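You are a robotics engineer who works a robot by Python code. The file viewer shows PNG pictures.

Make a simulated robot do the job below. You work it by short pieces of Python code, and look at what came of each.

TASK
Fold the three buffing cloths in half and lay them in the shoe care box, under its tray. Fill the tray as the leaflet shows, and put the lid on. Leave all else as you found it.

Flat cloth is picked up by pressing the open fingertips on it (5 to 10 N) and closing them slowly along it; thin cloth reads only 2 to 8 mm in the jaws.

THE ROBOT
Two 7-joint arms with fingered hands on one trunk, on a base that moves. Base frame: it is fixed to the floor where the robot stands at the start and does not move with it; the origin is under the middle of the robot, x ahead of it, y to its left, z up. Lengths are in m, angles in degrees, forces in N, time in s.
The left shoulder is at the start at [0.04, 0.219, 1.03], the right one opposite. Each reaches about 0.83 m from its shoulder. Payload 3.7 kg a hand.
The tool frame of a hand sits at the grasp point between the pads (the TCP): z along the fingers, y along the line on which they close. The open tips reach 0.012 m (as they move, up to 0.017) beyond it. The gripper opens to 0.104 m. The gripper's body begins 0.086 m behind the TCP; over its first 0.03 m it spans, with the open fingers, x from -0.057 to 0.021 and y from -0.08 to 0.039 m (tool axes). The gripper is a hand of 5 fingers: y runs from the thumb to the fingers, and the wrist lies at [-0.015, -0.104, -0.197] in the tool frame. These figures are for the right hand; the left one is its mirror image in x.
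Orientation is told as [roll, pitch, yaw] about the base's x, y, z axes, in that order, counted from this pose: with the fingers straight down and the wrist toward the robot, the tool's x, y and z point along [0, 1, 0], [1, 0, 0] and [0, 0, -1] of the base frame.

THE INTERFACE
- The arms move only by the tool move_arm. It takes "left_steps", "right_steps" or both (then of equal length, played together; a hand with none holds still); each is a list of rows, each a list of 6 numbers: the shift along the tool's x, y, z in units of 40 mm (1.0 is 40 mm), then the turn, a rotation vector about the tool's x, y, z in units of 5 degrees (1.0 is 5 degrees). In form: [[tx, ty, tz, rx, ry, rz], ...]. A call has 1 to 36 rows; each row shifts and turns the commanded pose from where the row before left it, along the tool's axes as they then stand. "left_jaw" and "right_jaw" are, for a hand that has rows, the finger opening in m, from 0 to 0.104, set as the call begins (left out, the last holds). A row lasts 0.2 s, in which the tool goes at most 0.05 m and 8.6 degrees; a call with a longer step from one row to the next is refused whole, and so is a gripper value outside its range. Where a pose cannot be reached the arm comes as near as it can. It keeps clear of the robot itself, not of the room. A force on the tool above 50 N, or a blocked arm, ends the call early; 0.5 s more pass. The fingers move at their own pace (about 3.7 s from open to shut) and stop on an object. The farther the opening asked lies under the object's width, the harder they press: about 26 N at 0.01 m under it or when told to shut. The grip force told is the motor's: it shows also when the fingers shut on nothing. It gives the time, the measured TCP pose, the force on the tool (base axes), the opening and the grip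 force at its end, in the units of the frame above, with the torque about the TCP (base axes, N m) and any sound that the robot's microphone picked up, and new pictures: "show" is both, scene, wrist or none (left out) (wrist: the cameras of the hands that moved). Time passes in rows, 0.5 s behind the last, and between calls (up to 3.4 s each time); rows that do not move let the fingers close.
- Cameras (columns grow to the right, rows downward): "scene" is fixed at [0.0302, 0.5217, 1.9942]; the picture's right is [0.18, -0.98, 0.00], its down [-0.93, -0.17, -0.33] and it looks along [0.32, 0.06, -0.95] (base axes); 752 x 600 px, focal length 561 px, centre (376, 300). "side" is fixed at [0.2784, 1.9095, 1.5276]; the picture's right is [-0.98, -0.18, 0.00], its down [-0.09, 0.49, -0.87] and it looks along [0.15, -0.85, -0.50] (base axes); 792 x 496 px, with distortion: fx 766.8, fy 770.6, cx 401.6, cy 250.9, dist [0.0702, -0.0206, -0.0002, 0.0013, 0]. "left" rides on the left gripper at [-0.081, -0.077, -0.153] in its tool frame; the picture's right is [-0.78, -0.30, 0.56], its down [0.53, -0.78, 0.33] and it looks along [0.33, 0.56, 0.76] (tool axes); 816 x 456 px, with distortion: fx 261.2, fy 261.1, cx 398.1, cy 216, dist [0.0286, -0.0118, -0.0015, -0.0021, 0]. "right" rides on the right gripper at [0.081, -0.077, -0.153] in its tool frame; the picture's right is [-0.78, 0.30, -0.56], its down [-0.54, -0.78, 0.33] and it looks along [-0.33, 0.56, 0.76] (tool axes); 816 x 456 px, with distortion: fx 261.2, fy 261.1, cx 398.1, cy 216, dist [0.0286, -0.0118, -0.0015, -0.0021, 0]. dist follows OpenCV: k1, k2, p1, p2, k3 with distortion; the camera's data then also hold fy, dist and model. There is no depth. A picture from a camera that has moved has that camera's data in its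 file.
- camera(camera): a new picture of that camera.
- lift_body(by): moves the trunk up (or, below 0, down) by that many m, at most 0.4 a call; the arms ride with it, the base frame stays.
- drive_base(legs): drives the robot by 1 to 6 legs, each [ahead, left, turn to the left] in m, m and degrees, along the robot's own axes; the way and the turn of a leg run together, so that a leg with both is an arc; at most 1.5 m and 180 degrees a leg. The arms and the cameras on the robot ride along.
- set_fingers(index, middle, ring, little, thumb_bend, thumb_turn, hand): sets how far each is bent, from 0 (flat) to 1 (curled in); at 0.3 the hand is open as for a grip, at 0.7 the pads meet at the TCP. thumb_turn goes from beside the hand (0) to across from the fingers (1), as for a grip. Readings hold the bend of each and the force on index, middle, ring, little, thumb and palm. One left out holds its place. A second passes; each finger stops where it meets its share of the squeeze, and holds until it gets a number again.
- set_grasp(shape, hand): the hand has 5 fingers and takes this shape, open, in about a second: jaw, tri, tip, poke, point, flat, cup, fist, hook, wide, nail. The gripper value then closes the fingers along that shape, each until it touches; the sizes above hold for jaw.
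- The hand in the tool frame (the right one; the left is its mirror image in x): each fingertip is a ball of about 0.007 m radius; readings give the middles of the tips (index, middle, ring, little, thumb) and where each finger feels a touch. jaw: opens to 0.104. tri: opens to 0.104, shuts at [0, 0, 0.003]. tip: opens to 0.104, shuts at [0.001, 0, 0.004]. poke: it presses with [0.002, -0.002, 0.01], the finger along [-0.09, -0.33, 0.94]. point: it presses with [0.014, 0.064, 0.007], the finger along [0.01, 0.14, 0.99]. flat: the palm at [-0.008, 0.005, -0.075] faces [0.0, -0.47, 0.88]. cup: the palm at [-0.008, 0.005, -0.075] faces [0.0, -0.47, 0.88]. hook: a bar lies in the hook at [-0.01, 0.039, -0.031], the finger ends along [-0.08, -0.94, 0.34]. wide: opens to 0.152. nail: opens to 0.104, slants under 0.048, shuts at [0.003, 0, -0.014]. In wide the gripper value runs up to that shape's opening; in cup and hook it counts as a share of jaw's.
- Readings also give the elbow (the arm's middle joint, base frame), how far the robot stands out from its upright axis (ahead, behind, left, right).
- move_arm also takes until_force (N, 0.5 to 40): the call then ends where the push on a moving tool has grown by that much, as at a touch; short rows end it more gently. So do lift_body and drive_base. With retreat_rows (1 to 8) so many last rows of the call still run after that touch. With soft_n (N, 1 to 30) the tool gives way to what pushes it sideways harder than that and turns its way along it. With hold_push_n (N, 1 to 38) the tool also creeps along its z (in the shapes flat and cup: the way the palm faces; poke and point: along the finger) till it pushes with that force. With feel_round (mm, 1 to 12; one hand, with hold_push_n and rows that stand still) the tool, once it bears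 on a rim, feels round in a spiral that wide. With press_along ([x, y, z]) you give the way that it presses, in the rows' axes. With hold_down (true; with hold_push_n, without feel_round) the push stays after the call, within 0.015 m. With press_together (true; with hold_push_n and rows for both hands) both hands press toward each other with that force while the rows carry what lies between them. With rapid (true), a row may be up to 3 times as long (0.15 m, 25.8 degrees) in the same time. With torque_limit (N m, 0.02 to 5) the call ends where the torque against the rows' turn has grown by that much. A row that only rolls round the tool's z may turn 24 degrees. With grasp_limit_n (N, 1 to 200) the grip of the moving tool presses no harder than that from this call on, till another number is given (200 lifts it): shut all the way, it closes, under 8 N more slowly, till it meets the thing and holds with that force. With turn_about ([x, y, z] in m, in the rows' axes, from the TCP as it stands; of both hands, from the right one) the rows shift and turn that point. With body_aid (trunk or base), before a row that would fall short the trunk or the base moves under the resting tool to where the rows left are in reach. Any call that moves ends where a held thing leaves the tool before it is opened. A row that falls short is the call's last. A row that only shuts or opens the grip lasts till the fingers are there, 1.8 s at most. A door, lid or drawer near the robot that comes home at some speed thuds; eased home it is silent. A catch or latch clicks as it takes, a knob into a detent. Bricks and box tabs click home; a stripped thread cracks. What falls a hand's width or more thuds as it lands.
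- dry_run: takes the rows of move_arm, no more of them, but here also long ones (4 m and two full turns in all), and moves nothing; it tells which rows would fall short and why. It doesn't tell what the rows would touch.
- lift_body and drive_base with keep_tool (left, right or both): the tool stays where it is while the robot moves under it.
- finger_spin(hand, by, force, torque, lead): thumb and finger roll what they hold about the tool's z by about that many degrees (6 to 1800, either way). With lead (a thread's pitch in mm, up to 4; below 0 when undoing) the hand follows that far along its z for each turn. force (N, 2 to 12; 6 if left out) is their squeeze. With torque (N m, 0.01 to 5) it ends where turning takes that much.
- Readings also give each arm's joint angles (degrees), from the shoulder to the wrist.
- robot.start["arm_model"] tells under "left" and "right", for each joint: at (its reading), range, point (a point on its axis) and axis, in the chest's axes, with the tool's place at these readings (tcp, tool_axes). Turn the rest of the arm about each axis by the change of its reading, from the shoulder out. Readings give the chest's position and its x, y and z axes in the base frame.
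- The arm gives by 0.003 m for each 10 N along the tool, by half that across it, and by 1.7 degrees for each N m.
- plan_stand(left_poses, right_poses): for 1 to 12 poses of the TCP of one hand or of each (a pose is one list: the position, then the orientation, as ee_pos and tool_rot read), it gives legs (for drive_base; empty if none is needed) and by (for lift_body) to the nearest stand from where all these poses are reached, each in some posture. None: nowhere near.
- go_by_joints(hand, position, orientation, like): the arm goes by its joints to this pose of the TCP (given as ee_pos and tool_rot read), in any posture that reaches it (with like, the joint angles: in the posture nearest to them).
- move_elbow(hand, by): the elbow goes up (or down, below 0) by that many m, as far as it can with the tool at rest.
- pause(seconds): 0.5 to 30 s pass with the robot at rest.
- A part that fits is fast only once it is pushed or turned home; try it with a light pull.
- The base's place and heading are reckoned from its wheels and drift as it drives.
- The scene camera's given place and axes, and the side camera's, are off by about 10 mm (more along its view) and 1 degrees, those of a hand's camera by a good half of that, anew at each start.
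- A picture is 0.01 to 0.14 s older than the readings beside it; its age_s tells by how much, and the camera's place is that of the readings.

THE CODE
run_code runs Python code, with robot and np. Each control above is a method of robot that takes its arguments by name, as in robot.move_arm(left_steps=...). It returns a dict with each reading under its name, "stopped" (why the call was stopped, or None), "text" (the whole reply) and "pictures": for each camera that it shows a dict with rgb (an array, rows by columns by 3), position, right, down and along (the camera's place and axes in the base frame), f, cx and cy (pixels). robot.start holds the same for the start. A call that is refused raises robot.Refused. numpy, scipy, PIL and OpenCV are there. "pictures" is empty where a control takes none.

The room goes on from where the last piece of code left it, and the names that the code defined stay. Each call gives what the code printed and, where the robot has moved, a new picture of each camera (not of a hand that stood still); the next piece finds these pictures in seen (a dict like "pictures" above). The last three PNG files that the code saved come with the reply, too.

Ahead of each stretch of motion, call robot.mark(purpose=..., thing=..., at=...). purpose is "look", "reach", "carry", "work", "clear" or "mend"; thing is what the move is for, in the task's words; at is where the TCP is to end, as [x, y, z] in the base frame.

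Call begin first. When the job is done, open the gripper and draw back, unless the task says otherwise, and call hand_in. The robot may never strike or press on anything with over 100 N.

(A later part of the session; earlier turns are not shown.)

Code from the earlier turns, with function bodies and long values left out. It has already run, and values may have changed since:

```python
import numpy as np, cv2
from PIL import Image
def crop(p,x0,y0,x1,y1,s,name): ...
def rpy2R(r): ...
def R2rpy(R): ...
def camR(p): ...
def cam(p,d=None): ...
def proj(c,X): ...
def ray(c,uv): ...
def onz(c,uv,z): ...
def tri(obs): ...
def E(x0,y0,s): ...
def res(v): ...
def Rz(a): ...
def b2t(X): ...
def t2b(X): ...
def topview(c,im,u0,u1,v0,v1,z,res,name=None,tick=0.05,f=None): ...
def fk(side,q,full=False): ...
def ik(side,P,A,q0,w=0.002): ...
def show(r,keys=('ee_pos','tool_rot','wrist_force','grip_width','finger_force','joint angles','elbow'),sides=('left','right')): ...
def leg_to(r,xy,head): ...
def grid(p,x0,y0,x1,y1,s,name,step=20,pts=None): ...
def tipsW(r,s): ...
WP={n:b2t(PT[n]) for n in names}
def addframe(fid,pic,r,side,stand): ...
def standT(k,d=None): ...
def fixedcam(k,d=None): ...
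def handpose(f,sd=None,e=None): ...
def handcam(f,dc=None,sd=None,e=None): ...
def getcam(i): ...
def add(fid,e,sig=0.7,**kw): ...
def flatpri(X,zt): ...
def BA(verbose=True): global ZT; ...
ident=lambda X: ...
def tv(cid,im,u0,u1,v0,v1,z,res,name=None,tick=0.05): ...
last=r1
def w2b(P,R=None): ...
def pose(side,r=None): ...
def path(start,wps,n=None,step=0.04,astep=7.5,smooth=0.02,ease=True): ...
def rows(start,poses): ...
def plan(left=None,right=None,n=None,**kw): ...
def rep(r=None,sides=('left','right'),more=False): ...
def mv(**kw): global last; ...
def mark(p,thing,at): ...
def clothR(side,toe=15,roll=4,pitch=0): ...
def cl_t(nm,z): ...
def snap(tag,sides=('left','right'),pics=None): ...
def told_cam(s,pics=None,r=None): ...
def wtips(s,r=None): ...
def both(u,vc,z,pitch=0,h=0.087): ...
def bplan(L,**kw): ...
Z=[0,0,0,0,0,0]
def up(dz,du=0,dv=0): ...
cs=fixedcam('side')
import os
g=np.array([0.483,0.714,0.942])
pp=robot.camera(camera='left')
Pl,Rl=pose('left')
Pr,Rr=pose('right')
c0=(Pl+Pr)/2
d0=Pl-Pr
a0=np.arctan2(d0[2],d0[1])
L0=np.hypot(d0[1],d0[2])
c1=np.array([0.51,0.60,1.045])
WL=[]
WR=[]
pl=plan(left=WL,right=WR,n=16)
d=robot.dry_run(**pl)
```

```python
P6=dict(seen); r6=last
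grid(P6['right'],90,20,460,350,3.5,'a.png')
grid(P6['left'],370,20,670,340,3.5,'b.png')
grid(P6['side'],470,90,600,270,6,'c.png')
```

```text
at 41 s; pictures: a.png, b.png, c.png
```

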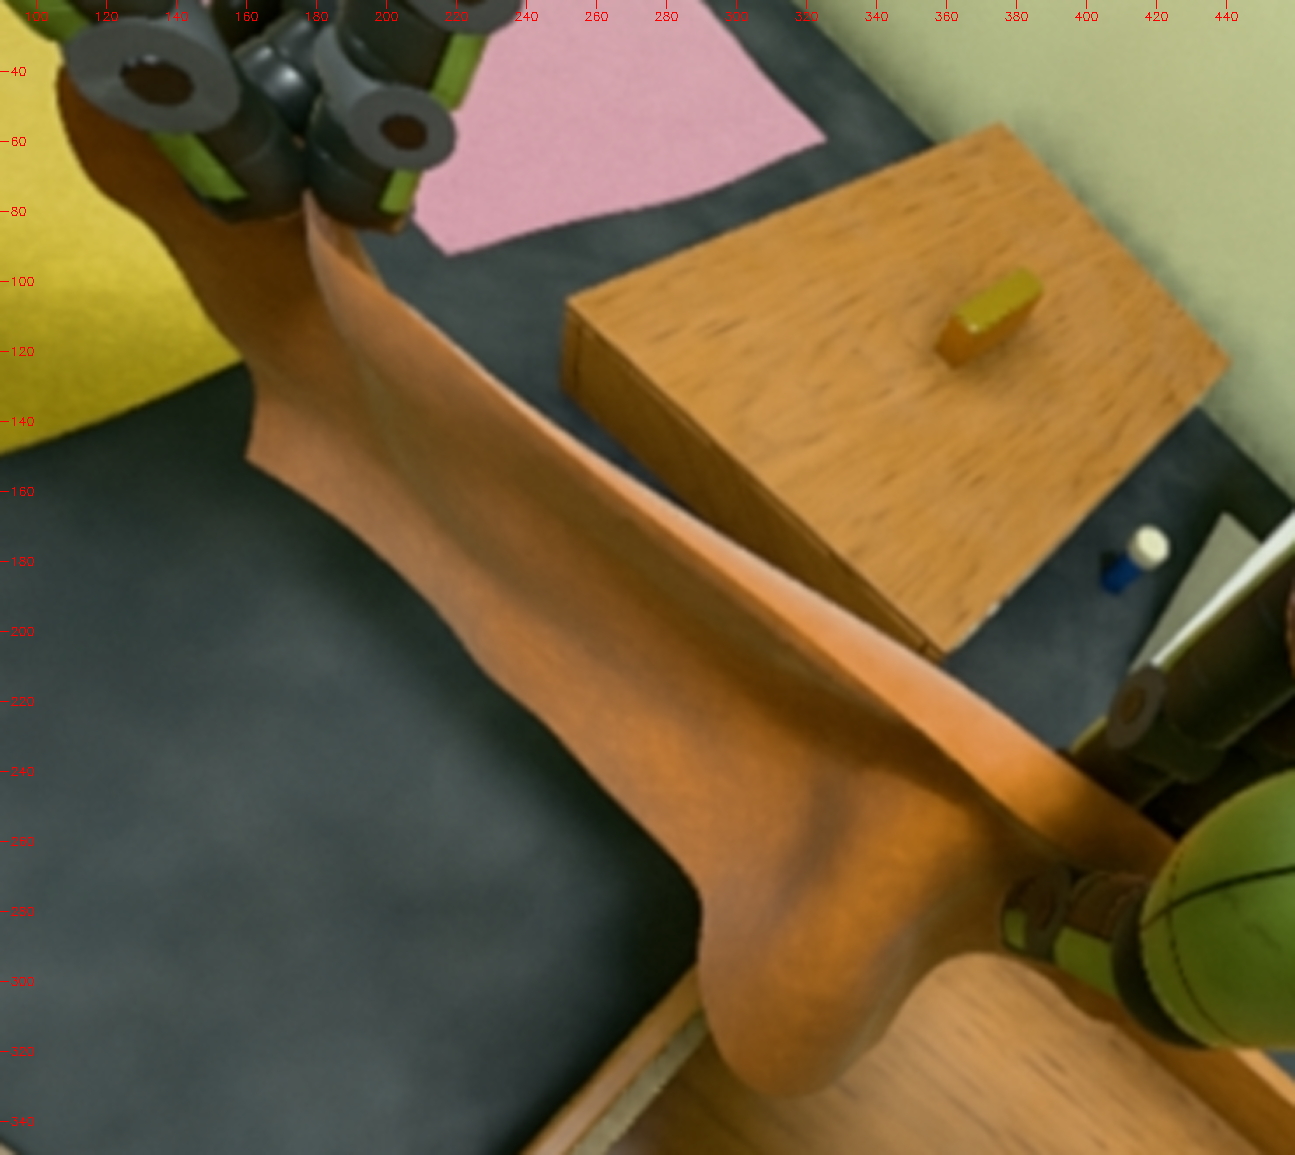

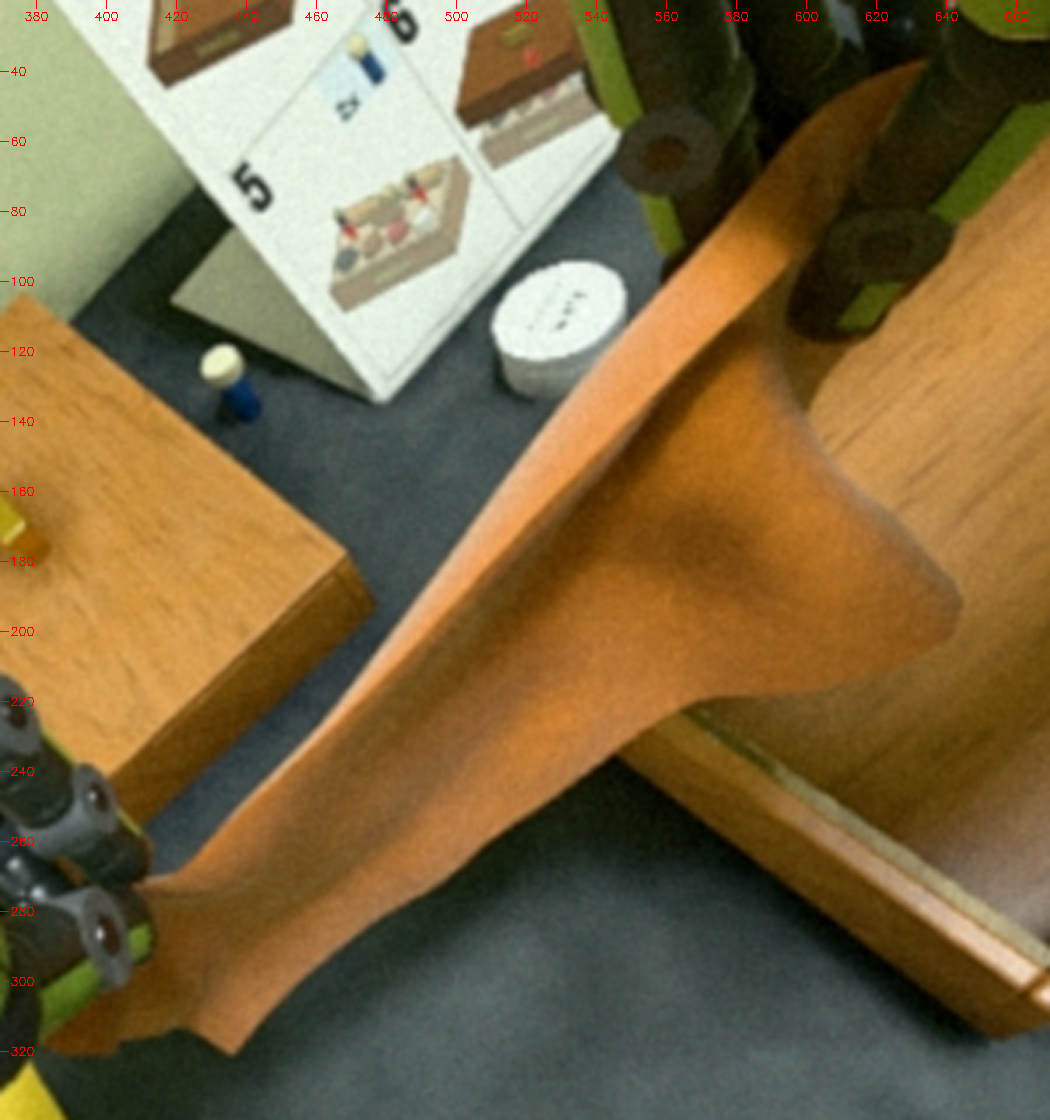

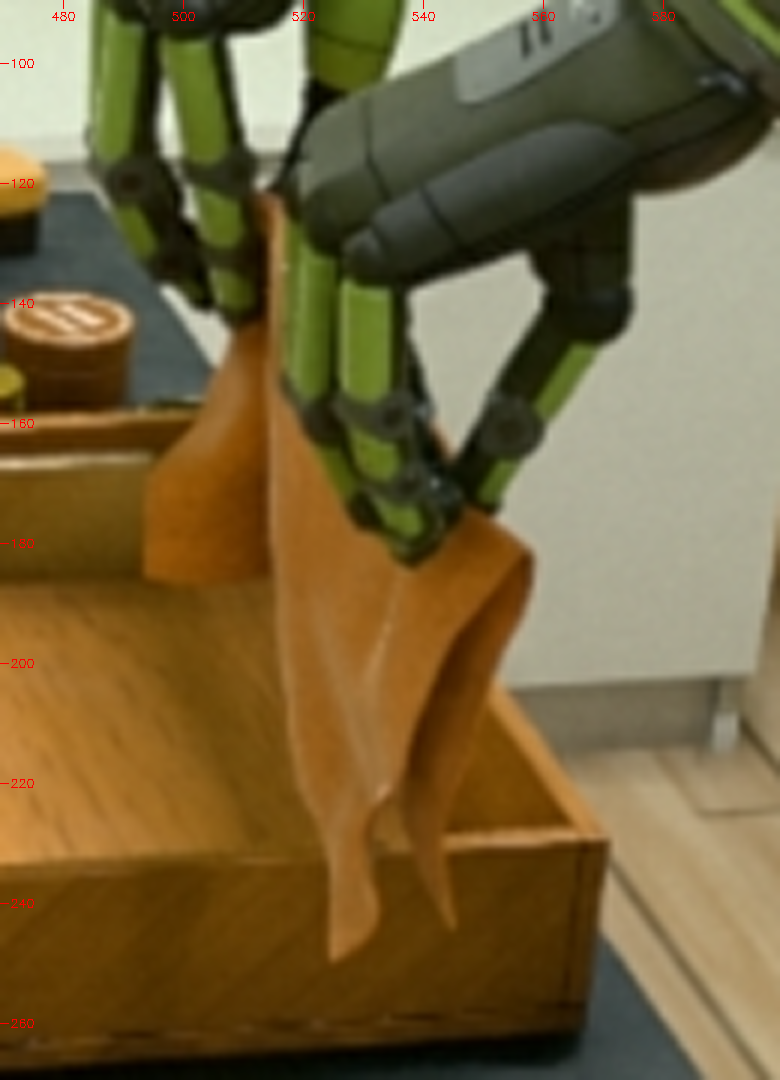

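```python
RL=clothR('left',toe=30,roll=4); RR=clothR('right',toe=15,roll=-14)
def pair(u,vc,z,h=0.085,dzl=0.015,dul=0.008,RL_=None,RR_=None): return dict(left=(np.array([u+dul,vc+h,z+dzl]),RL if RL_ is None else RL_),right=(np.array([u,vc-h,z]),RR if RR_ is None else RR_))
pl=bplan([pair(0.53,0.42,1.03),pair(0.545,0.393,0.975)],step=0.022)
d=robot.dry_run(**pl); print(d['text'])
if d['text'].startswith('every row'):
    mark('carry','orange buffing cloth',[0.46,0.308,0.83]); mv(**pl); rep(more=True)
```

```text
every row is in reach
left fingertips at the last pose, as now bent (base frame): [[0.362, 0.627, 0.987], [0.363, 0.644, 0.987], [0.372, 0.659, 0.986], [0.377, 0.675, 0.998], [0.351, 0.634, 0.986]]
right fingertips at the last pose, as now bent (base frame): [[0.412, 0.475, 0.968], [0.423, 0.459, 0.973], [0.427, 0.447, 0.98], [0.436, 0.438, 0.996], [0.405, 0.463, 0.971]]
t 45.8 stopped: None {}
  left [0.5527 0.4779 0.9887] [ -3.2  -1.8 -30.2] F [-0.1 -0.4 -0.2] w 0.0 ff [0.0, 0.0, 0.1, 0.1, 0.1, 0.1] q [ 59  10 -58 100  37 -86  39]
     tips [[-0.0056, -0.0034, 0.0014], [0.0108, -0.0057, 0.0015], [0.0271, 0.0, 0.0012], [0.0427, 0.0017, -0.0119], [-0.0003, -0.0141, 0.0023]] T [0.03, -0.02, 0.03] grip 26.3
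  right [0.5453 0.3082 0.9741] [-13.6   3.5  14.4] F [ 0.1 -0.1  0.3] w 0.0 ff [0.0, 0.0, 0.0, 0.1, 0.1, 0.1] q [ 105   56 -115  119 -125   64 -124]
     tips [[0.007, 0.0042, 0.005], [-0.0126, 0.0041, 0.0042], [-0.0271, 0.0004, 0.0013], [-0.0431, 0.0014, -0.0121], [0.0006, -0.0084, 0.004]] T [0.02, 0.03, 0.01] grip 26.1
at 46 s; pictures: scene, right, left, side
```

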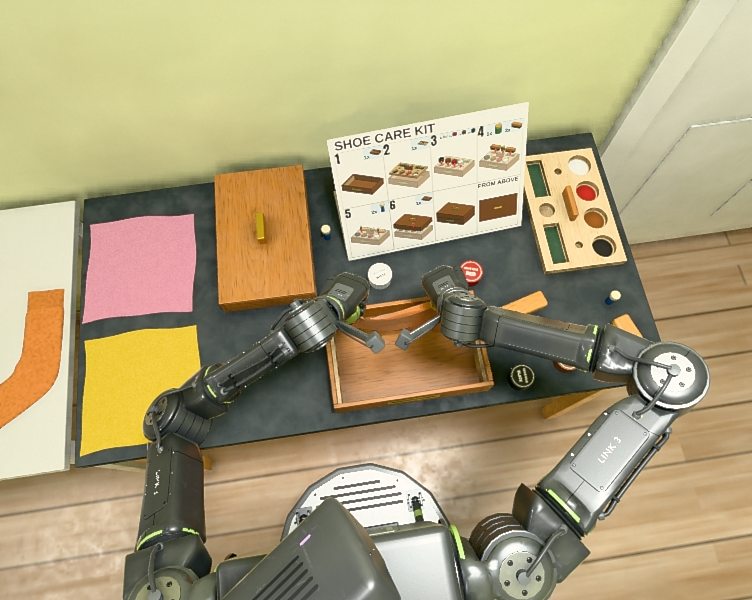

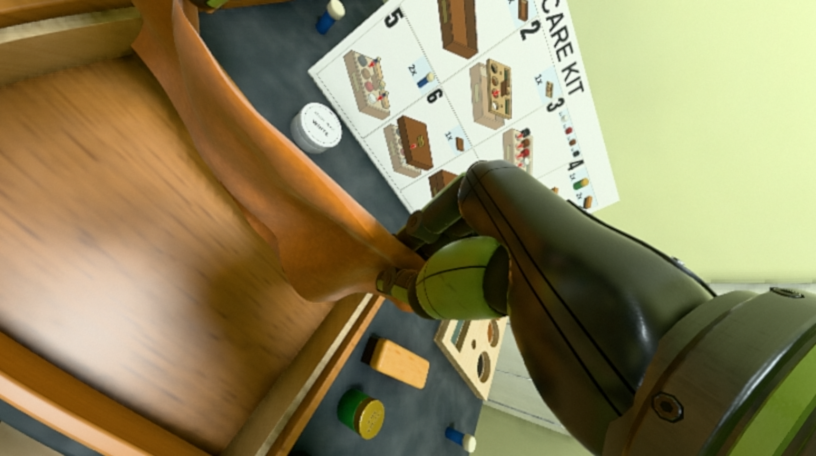

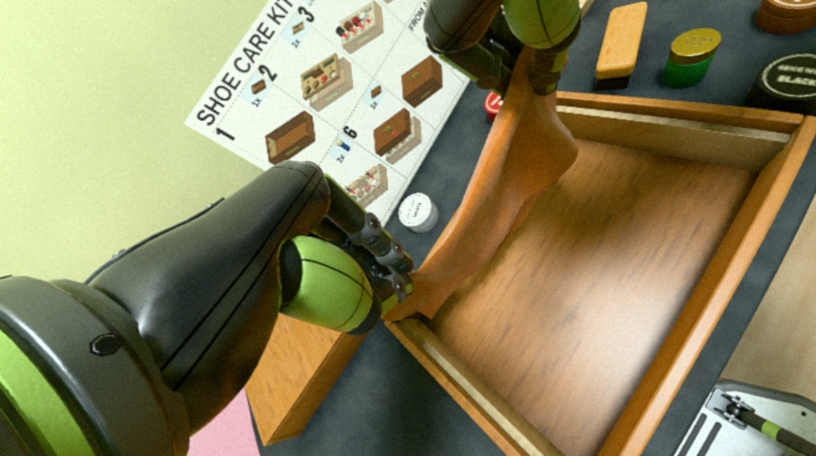

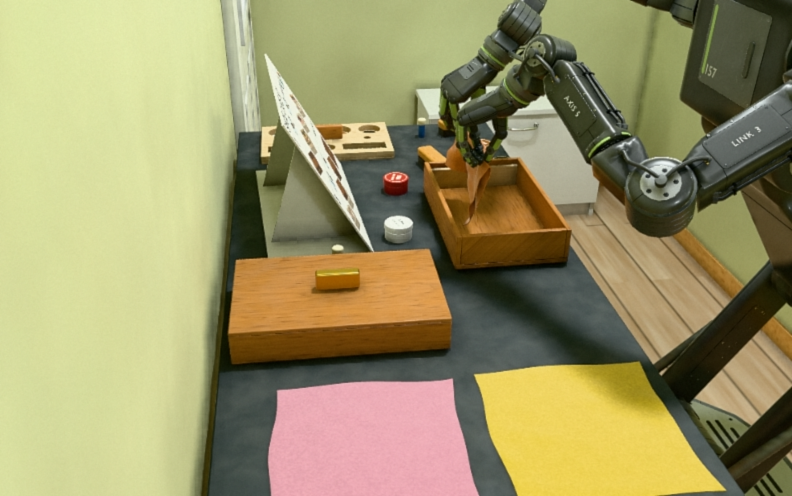

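```python
P7=dict(seen); r7=last
allp=np.array(list(WP.values()))
grid(P7['left'],360,0,816,456,3,'a.png',pts=proj(told_cam('left'),allp))
grid(P7['right'],0,0,660,456,2.2,'b.png',pts=proj(told_cam('right'),allp))
grid(P7['side'],410,130,590,280,7,'c.png',pts=proj(cs,allp))
```

```text
at 46 s; pictures: a.png, b.png, c.png
```

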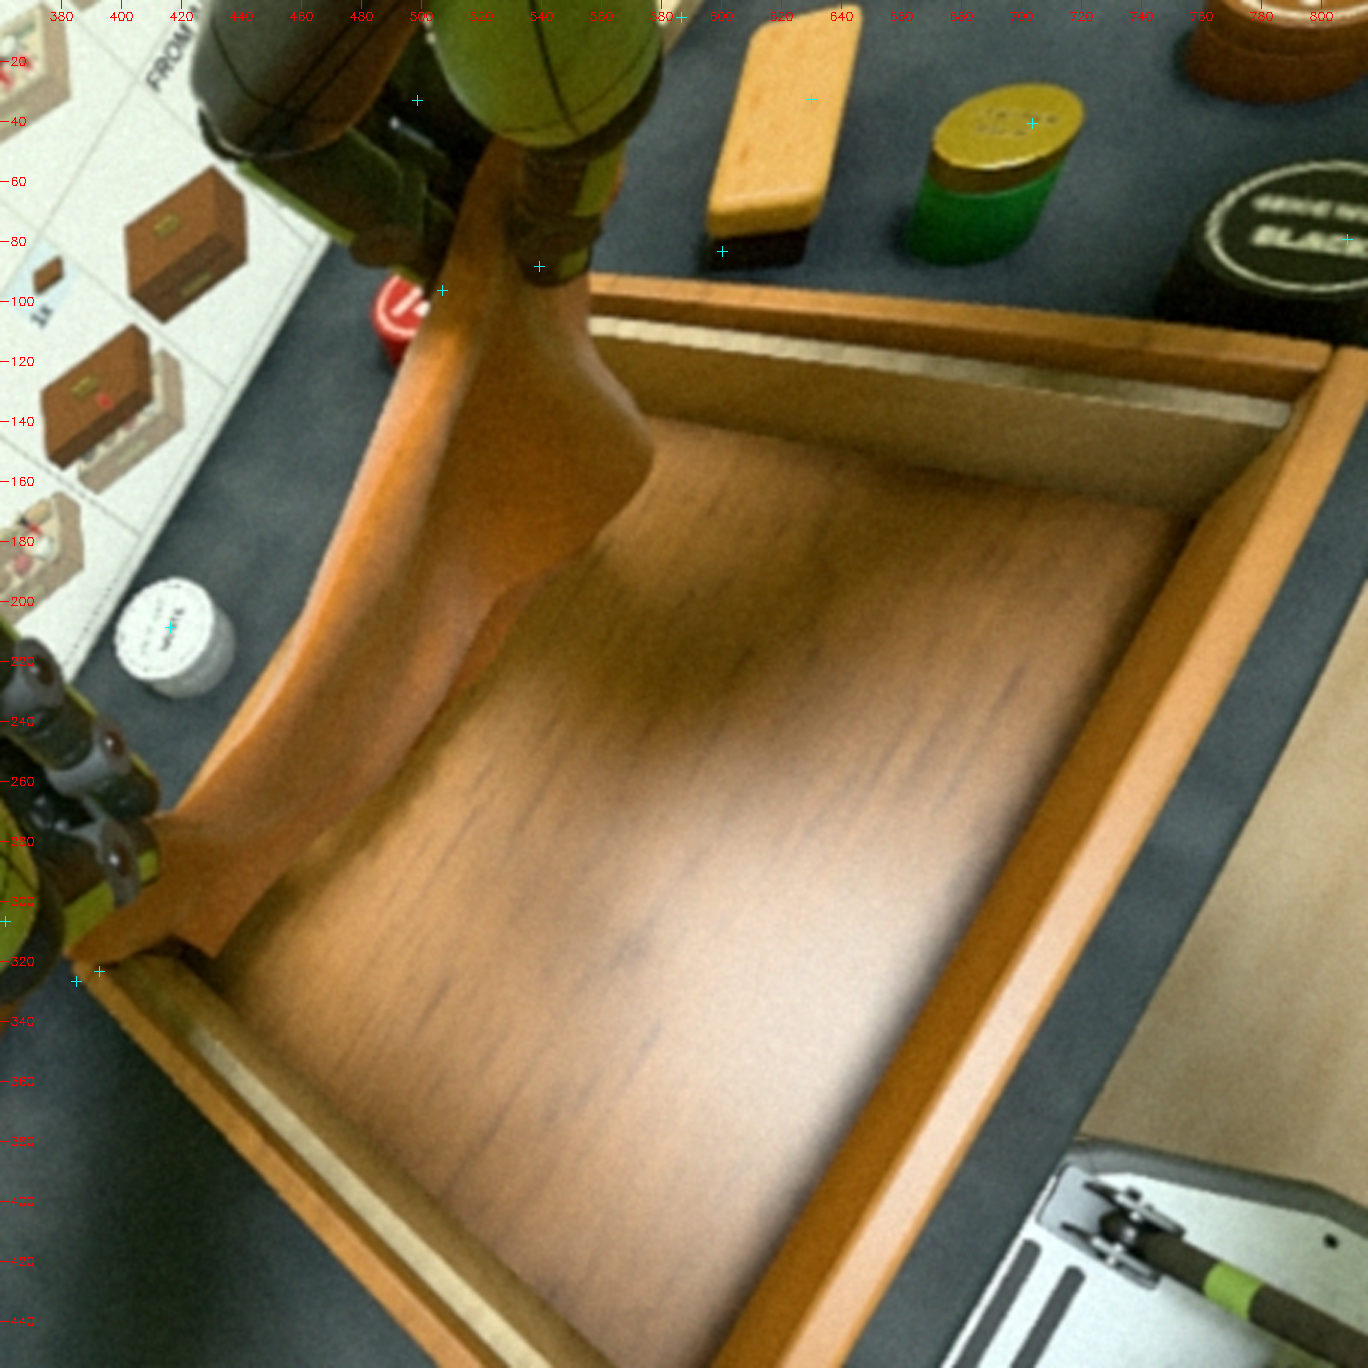

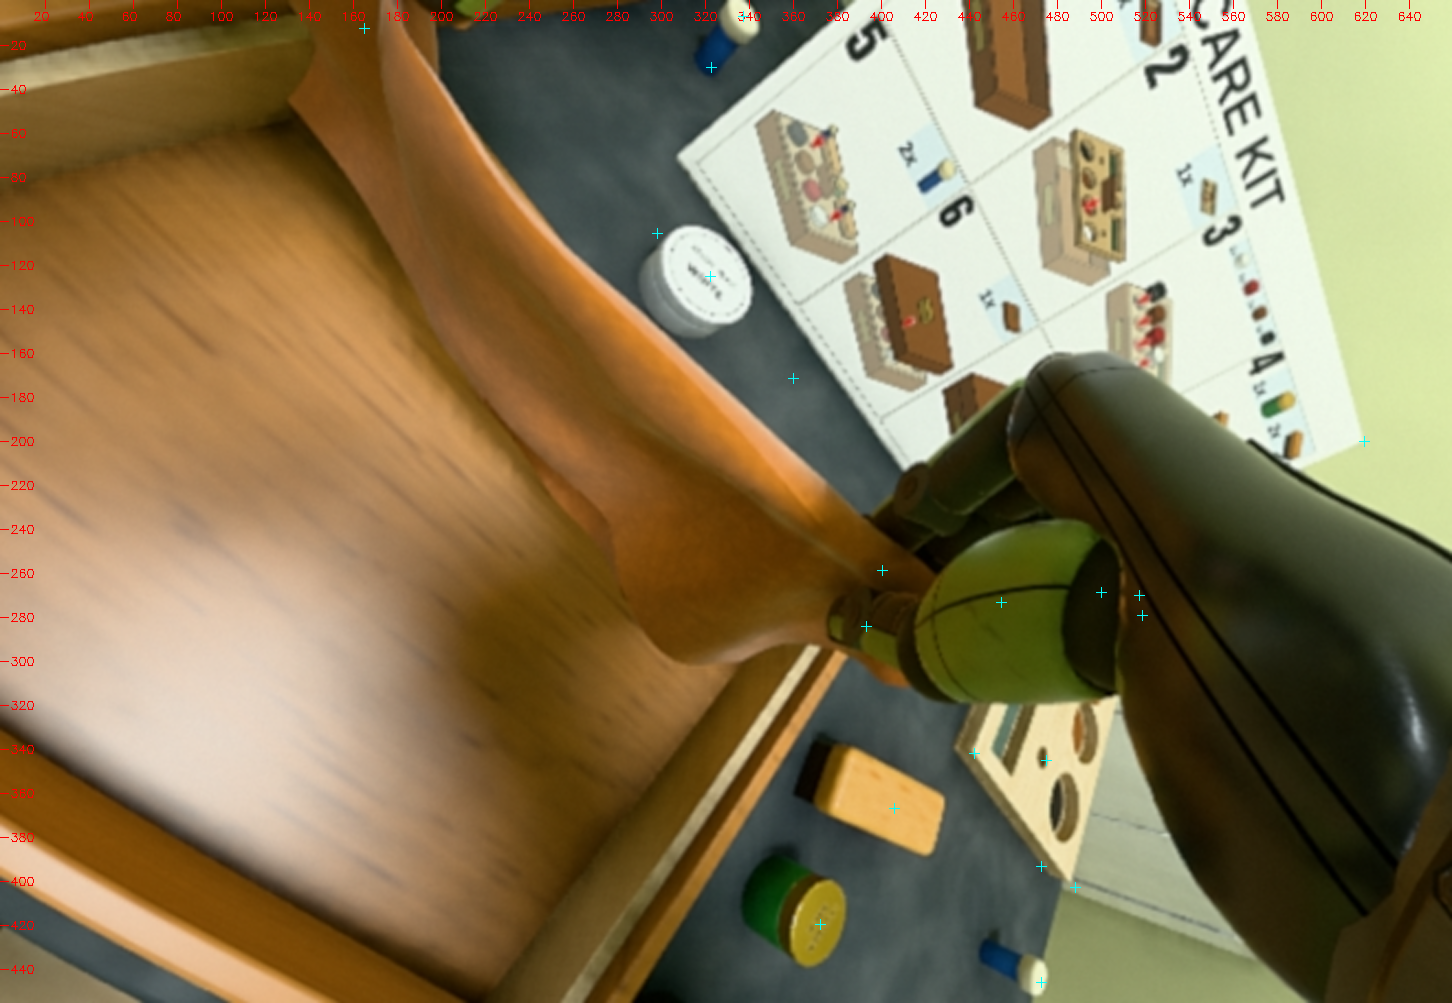

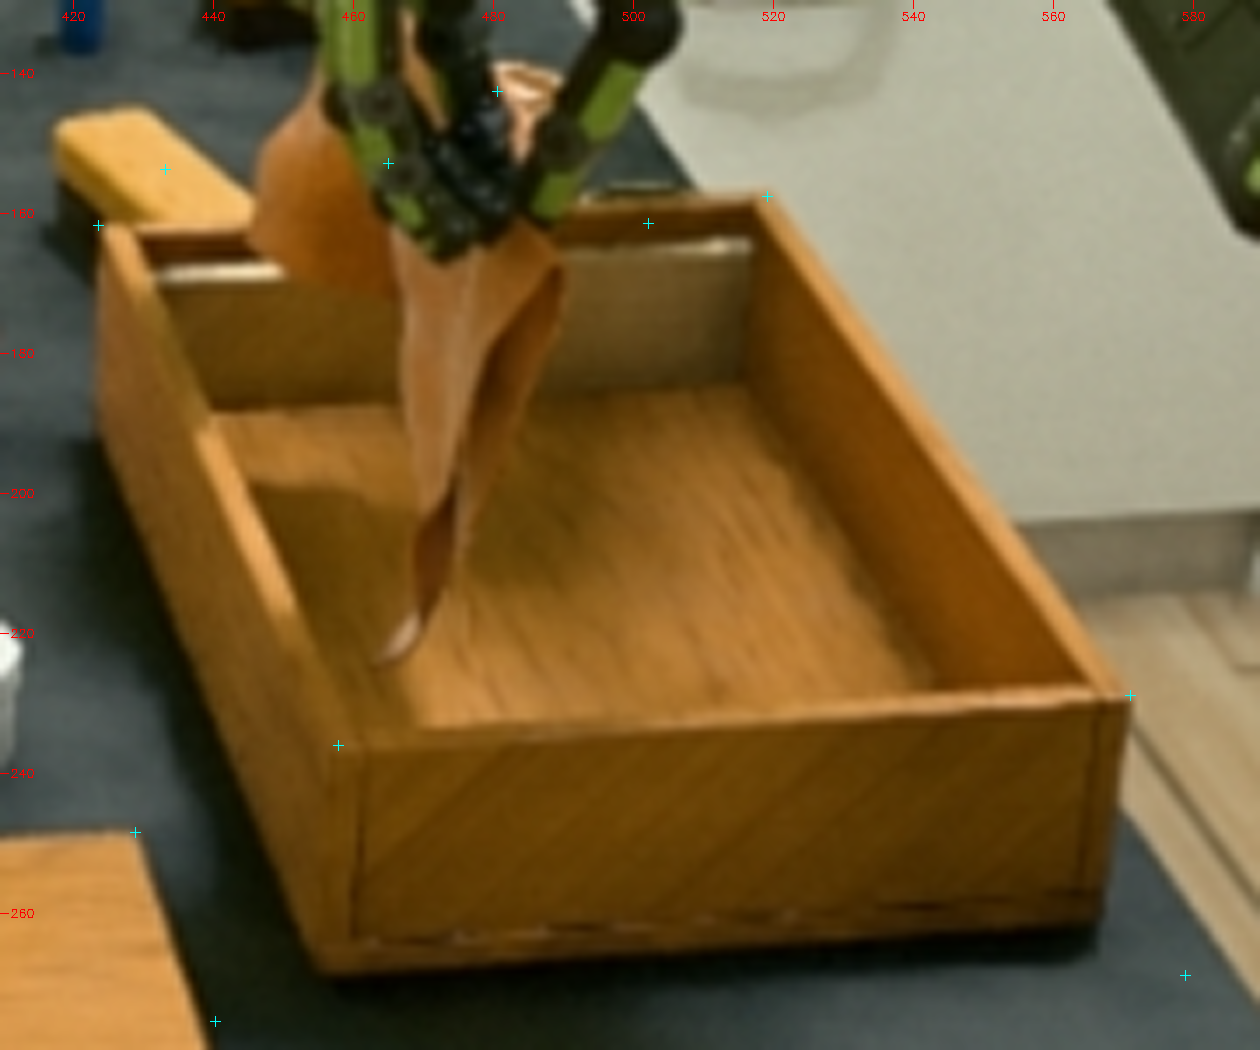

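```python
def lr(ul,zl,ur,zr,vc=0.393,h=0.085,RL_=None,RR_=None): return dict(left=(np.array([ul,vc+h,zl]),RL if RL_ is None else RL_),right=(np.array([ur,vc-h,zr]),RR if RR_ is None else RR_))
pl=bplan([lr(0.572,0.943,0.562,0.925),lr(0.542,0.92,0.535,0.905),lr(0.46,0.837,0.466,0.834)],step=0.014,smooth=0.008)
d=robot.dry_run(**pl); print(len(pl['left_steps']),d['text'])
if d['text'].startswith('every row'):
    mv(**pl); rep(more=True)
```

```text
17 every row is in reach
left fingertips at the last pose, as now bent (base frame): [[0.275, 0.598, 0.835], [0.275, 0.616, 0.835], [0.284, 0.63, 0.834], [0.289, 0.646, 0.846], [0.265, 0.606, 0.834]]
right fingertips at the last pose, as now bent (base frame): [[0.338, 0.45, 0.828], [0.348, 0.434, 0.833], [0.352, 0.421, 0.84], [0.362, 0.413, 0.856], [0.33, 0.438, 0.831]]
t 51.0 stopped: None {}
  left [0.4608 0.4775 0.8365] [ -3.3  -2.2 -30.2] F [-0.3 -0.4  1.2] w 0.0 ff [0.1, 0.0, 0.0, 0.0, 0.0, 0.0] q [ 39  16 -70 108  16 -75  48]
     tips [[-0.0056, -0.0034, 0.0014], [0.0104, -0.0049, 0.0016], [0.0271, 0.0, 0.0012], [0.0427, 0.0017, -0.0119], [-0.0003, -0.0141, 0.0023]] T [0.02, 0.0, 0.03] grip 26.6
  right [0.4655 0.3076 0.8349] [-13.5   3.6  14.8] F [0.3 0.1 1.4] w 0.0 ff [0.0, 0.0, 0.0, 0.1, 0.0, 0.1] q [  84   57 -122  125 -157   62 -104]
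     tips [[0.007, 0.0042, 0.005], [-0.0126, 0.0041, 0.0042], [-0.0271, 0.0004, 0.0013], [-0.0431, 0.0014, -0.0121], [0.0006, -0.0084, 0.004]] T [0.04, 0.07, 0.03] grip 25.5
at 51 s; pictures: scene, right, left, side
```

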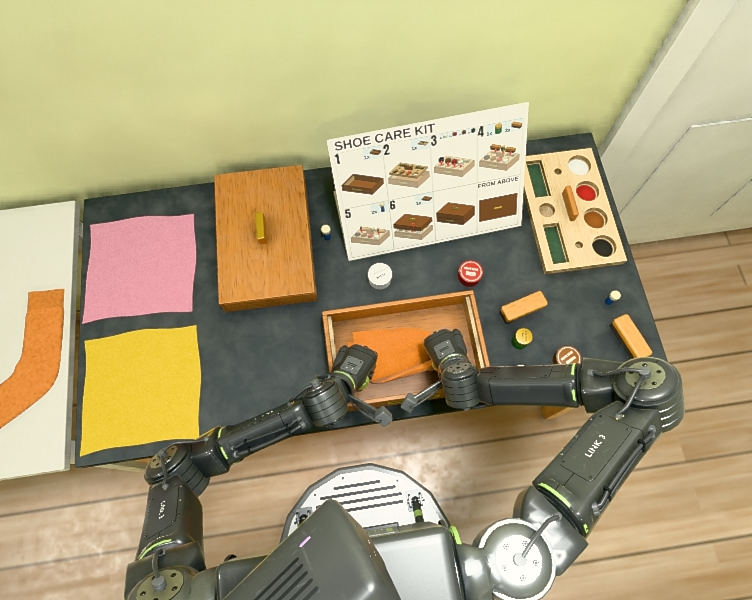

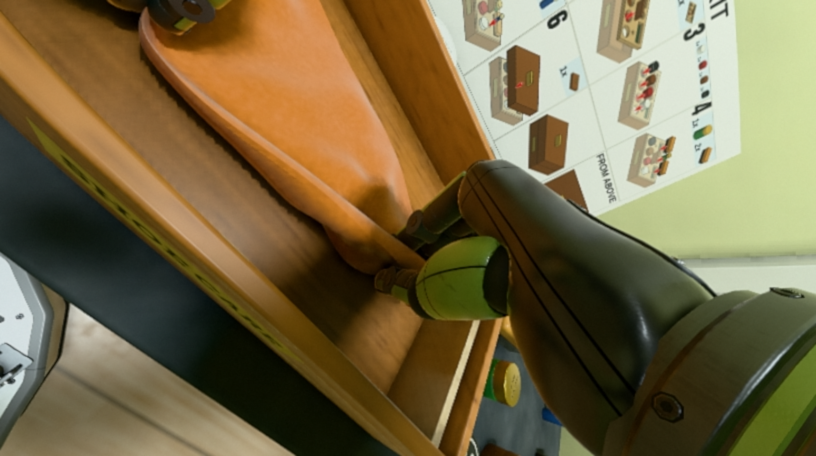

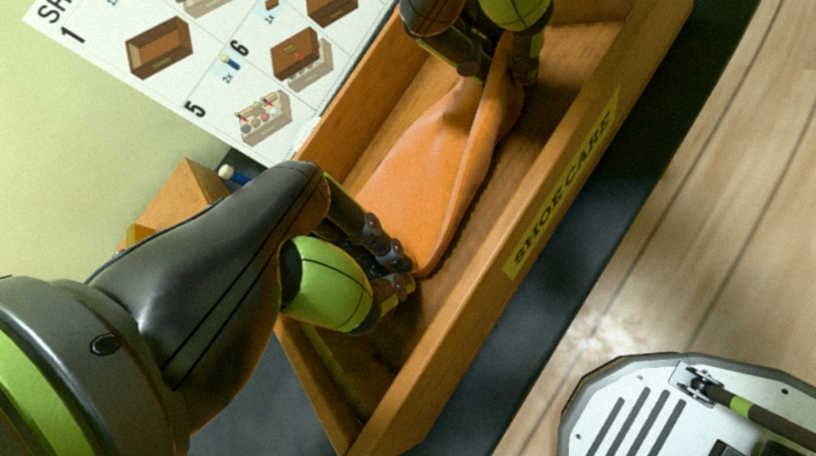

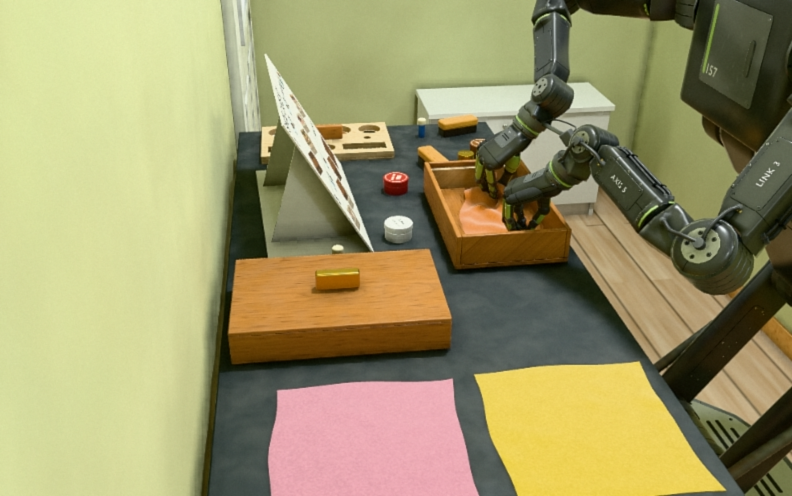

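```python
mark('clear','orange buffing cloth',[0.47,0.30,0.97])
mv(left_steps=[Z]*3,right_steps=[Z]*3,left_jaw=0.028,right_jaw=0.028); rep()
a=dict(left=(np.array([0.466,0.478,0.90]),RL),right=(np.array([0.468,0.308,0.90]),RR))
b=dict(left=(np.array([0.48,0.53,0.97]),clothR('left')),right=(np.array([0.48,0.29,0.97]),clothR('right')))
mv(**bplan([a,b],step=0.025)); rep()
```

```text
t 52.5 stopped: None {}
  left [0.4608 0.4779 0.8364] [ -3.2  -2.2 -30.2] F [-0.1 -0.1  0.1] w 0.0274 ff [0.0, 0.1, 0.1, 0.0, 0.0, 0.0] q [ 39  16 -70 108  16 -75  48]
  right [0.4658 0.3075 0.8344] [-13.5   3.6  14.8] F [ 0.2 -0.3  0.5] w 0.0278 ff [0.1, 0.1, 0.1, 0.1, 0.1, 0.0] q [  84   57 -122  125 -157   62 -104]
t 54.9 stopped: None {}
  left [0.4799 0.5312 0.9698] [ -4.   -1.1 -14.9] F [ 0.2 -0.5  0.2] w 0.0274 ff [0.1, 0.0, 0.0, 0.0, 0.0, 0.0] q [  49   16  -58  121   26 -102   57]
  right [0.4806 0.29   0.9706] [ 3.8 -1.2 14.9] F [ 0.2 -0.2  0. ] w 0.0277 ff [0.0, 0.0, 0.0, 0.1, 0.1, 0.1] q [ 104   78 -115  130 -121   49 -130]
at 55 s; pictures: scene, right, left, side
```

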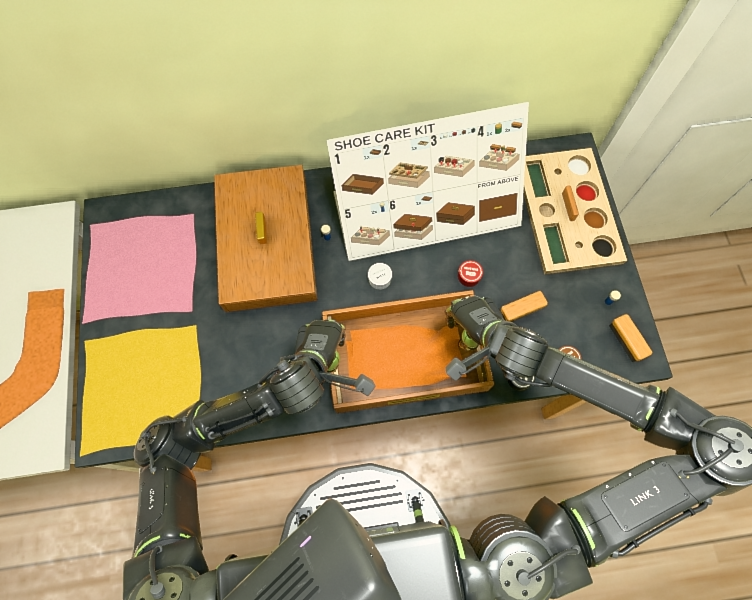

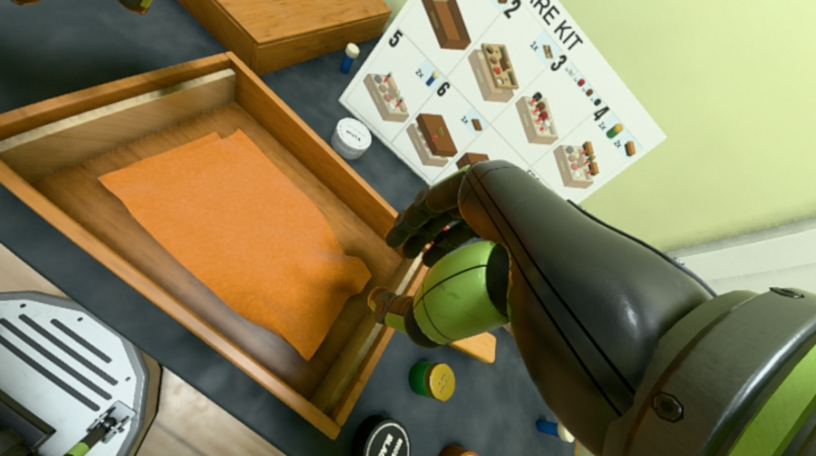

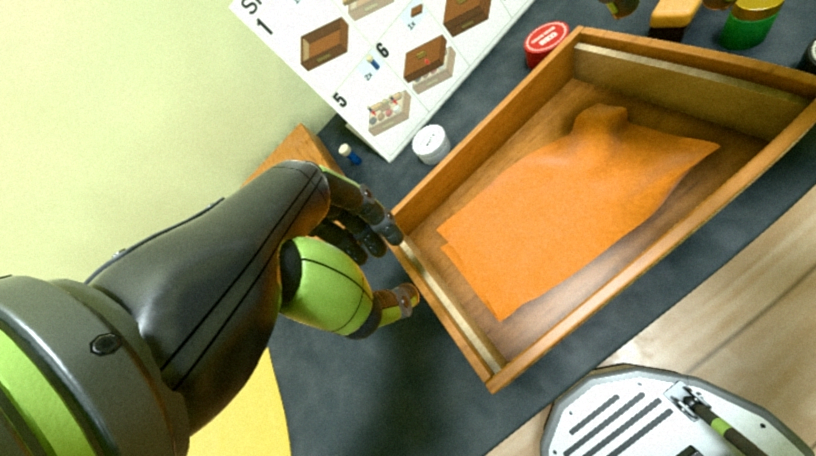

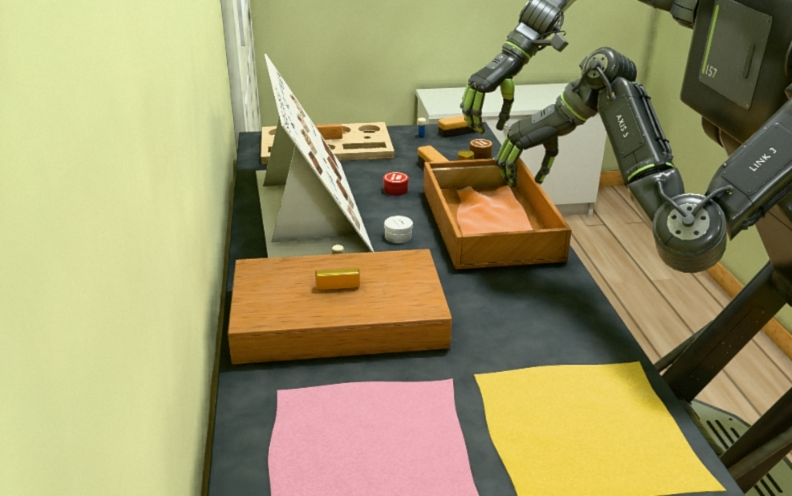

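```python
P8=dict(seen); r8=last
def tvs(items,name):
    ims=[]
    for it in items:
        tv(*it[:8],'x.png',it[8] if len(it)>8 else 0.02); ims.append(np.array(Image.open('x.png'))); os.remove('x.png')
    Image.fromarray(np.vstack(ims) if ims[0].shape[1]>700 else np.hstack(ims)).save(name)
def enh(im): return np.clip((im/255.)**0.8*255,0,255).astype(np.uint8)
tvs([(told_cam('right'),P8['right']['rgb'],0.39,0.60,0.22,0.56,0.817,0.0004),(told_cam('left'),P8['left']['rgb'],0.39,0.60,0.22,0.56,0.817,0.0004)],'a.png')
grid(P8['right'],240,210,400,380,6,'b.png')
grid(P8['left'],530,80,740,220,6,'c.png')
```

```text
at 55 s; pictures: a.png, b.png, c.png
```

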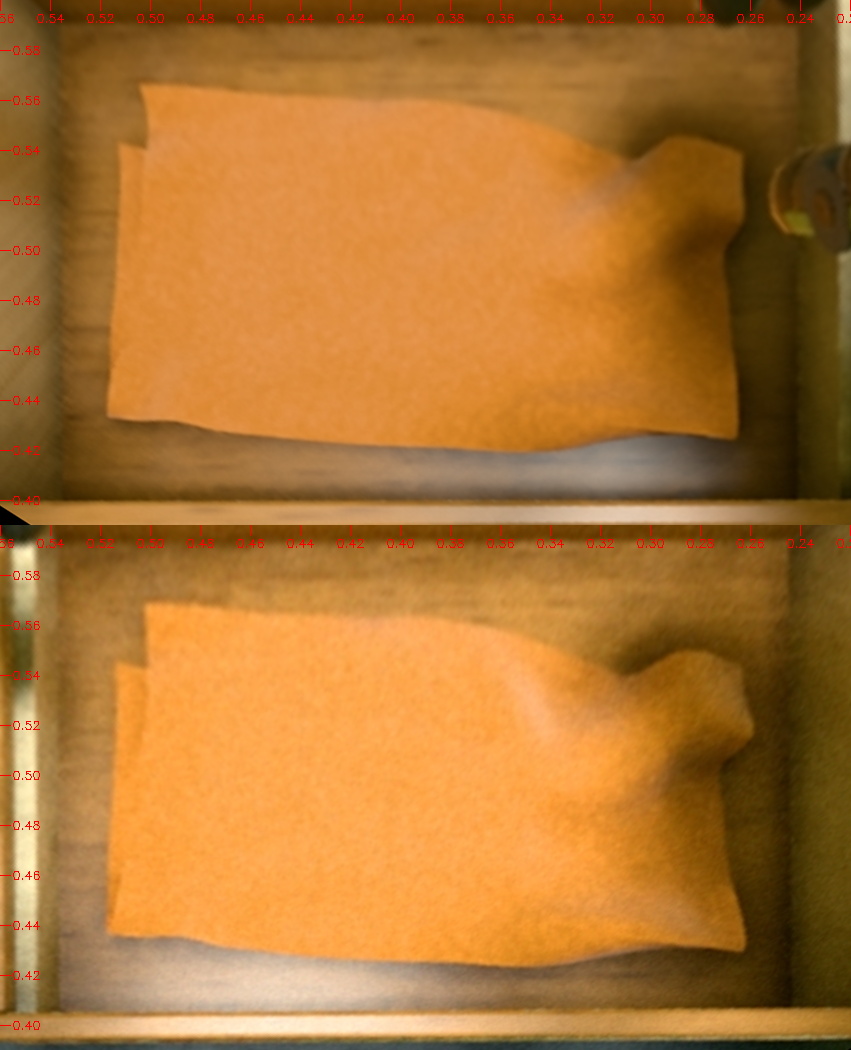

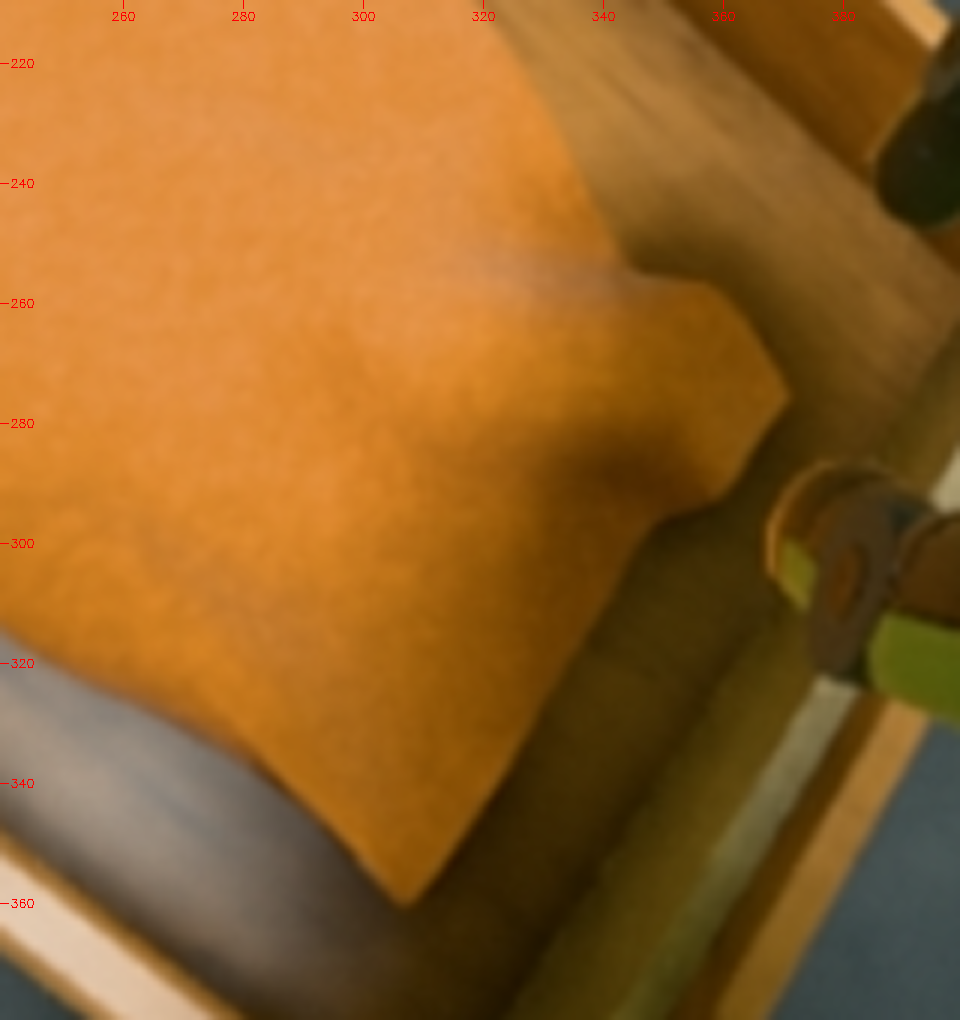

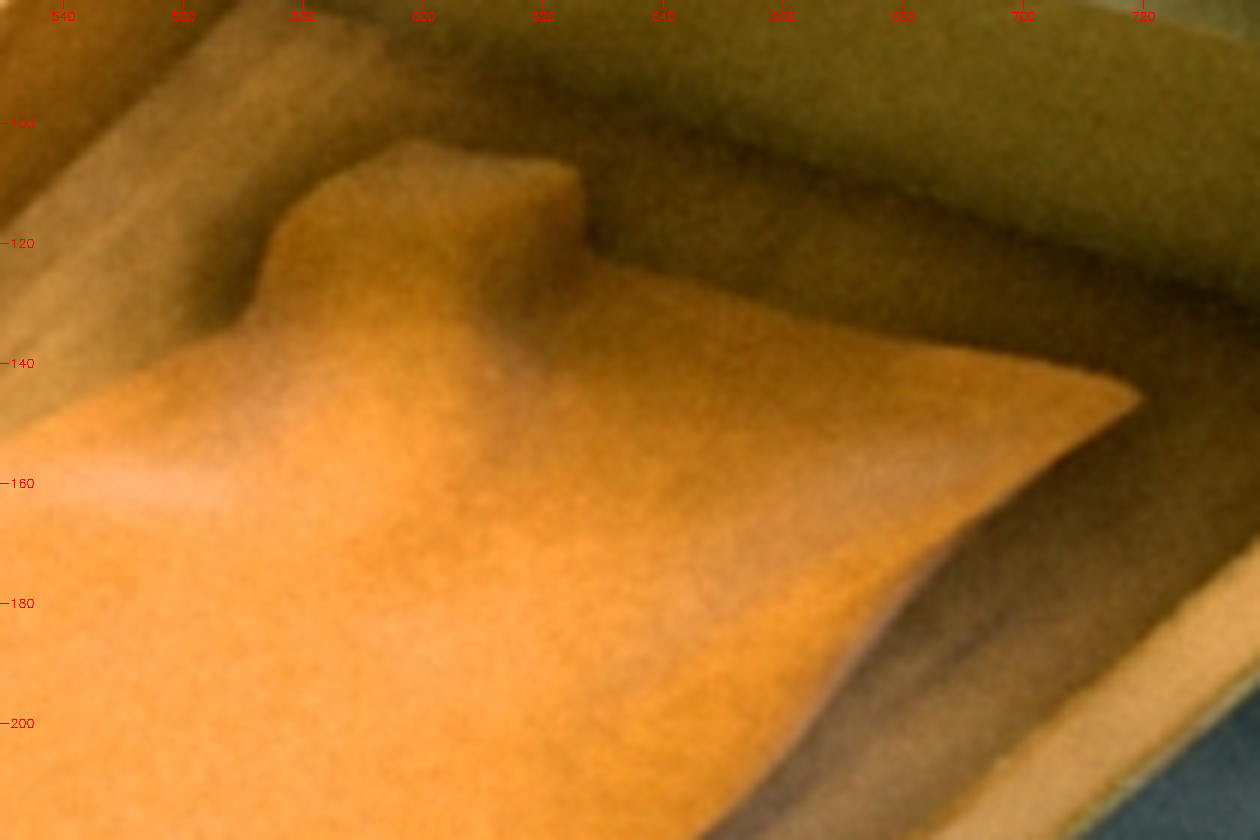

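```python
def avg(k,n=8):
    ps=[robot.camera(camera=k)['pictures'][k] for _ in range(n)]
    p=dict(ps[-1]); p['rgbf']=np.mean([q['rgb'].astype(float) for q in ps],0); p['rgb']=p['rgbf'].round().astype(np.uint8); return p
A8={k:avg(k) for k in('right','left','side','scene')}
def stretch(p,x0,y0,x1,y1,s,name,ch=1,lo=None,hi=None):
    g=p['rgbf'][y0:y1,x0:x1,ch]; lo=np.percentile(g,1) if lo is None else lo; hi=np.percentile(g,99.5) if hi is None else hi
    g=np.clip((g-lo)/(hi-lo),0,1)*255; g=cv2.resize(g,None,fx=s,fy=s,interpolation=cv2.INTER_CUBIC)
    Image.fromarray(np.clip(g,0,255).astype(np.uint8)).save(name)
stretch(A8['right'],90,110,400,380,4,'a.png',2)
stretch(A8['left'],420,80,740,330,4,'b.png',2)
grid(A8['side'],440,170,550,245,11,'c.png')
```

```text
at 55 s; pictures: a.png, b.png, c.png
```

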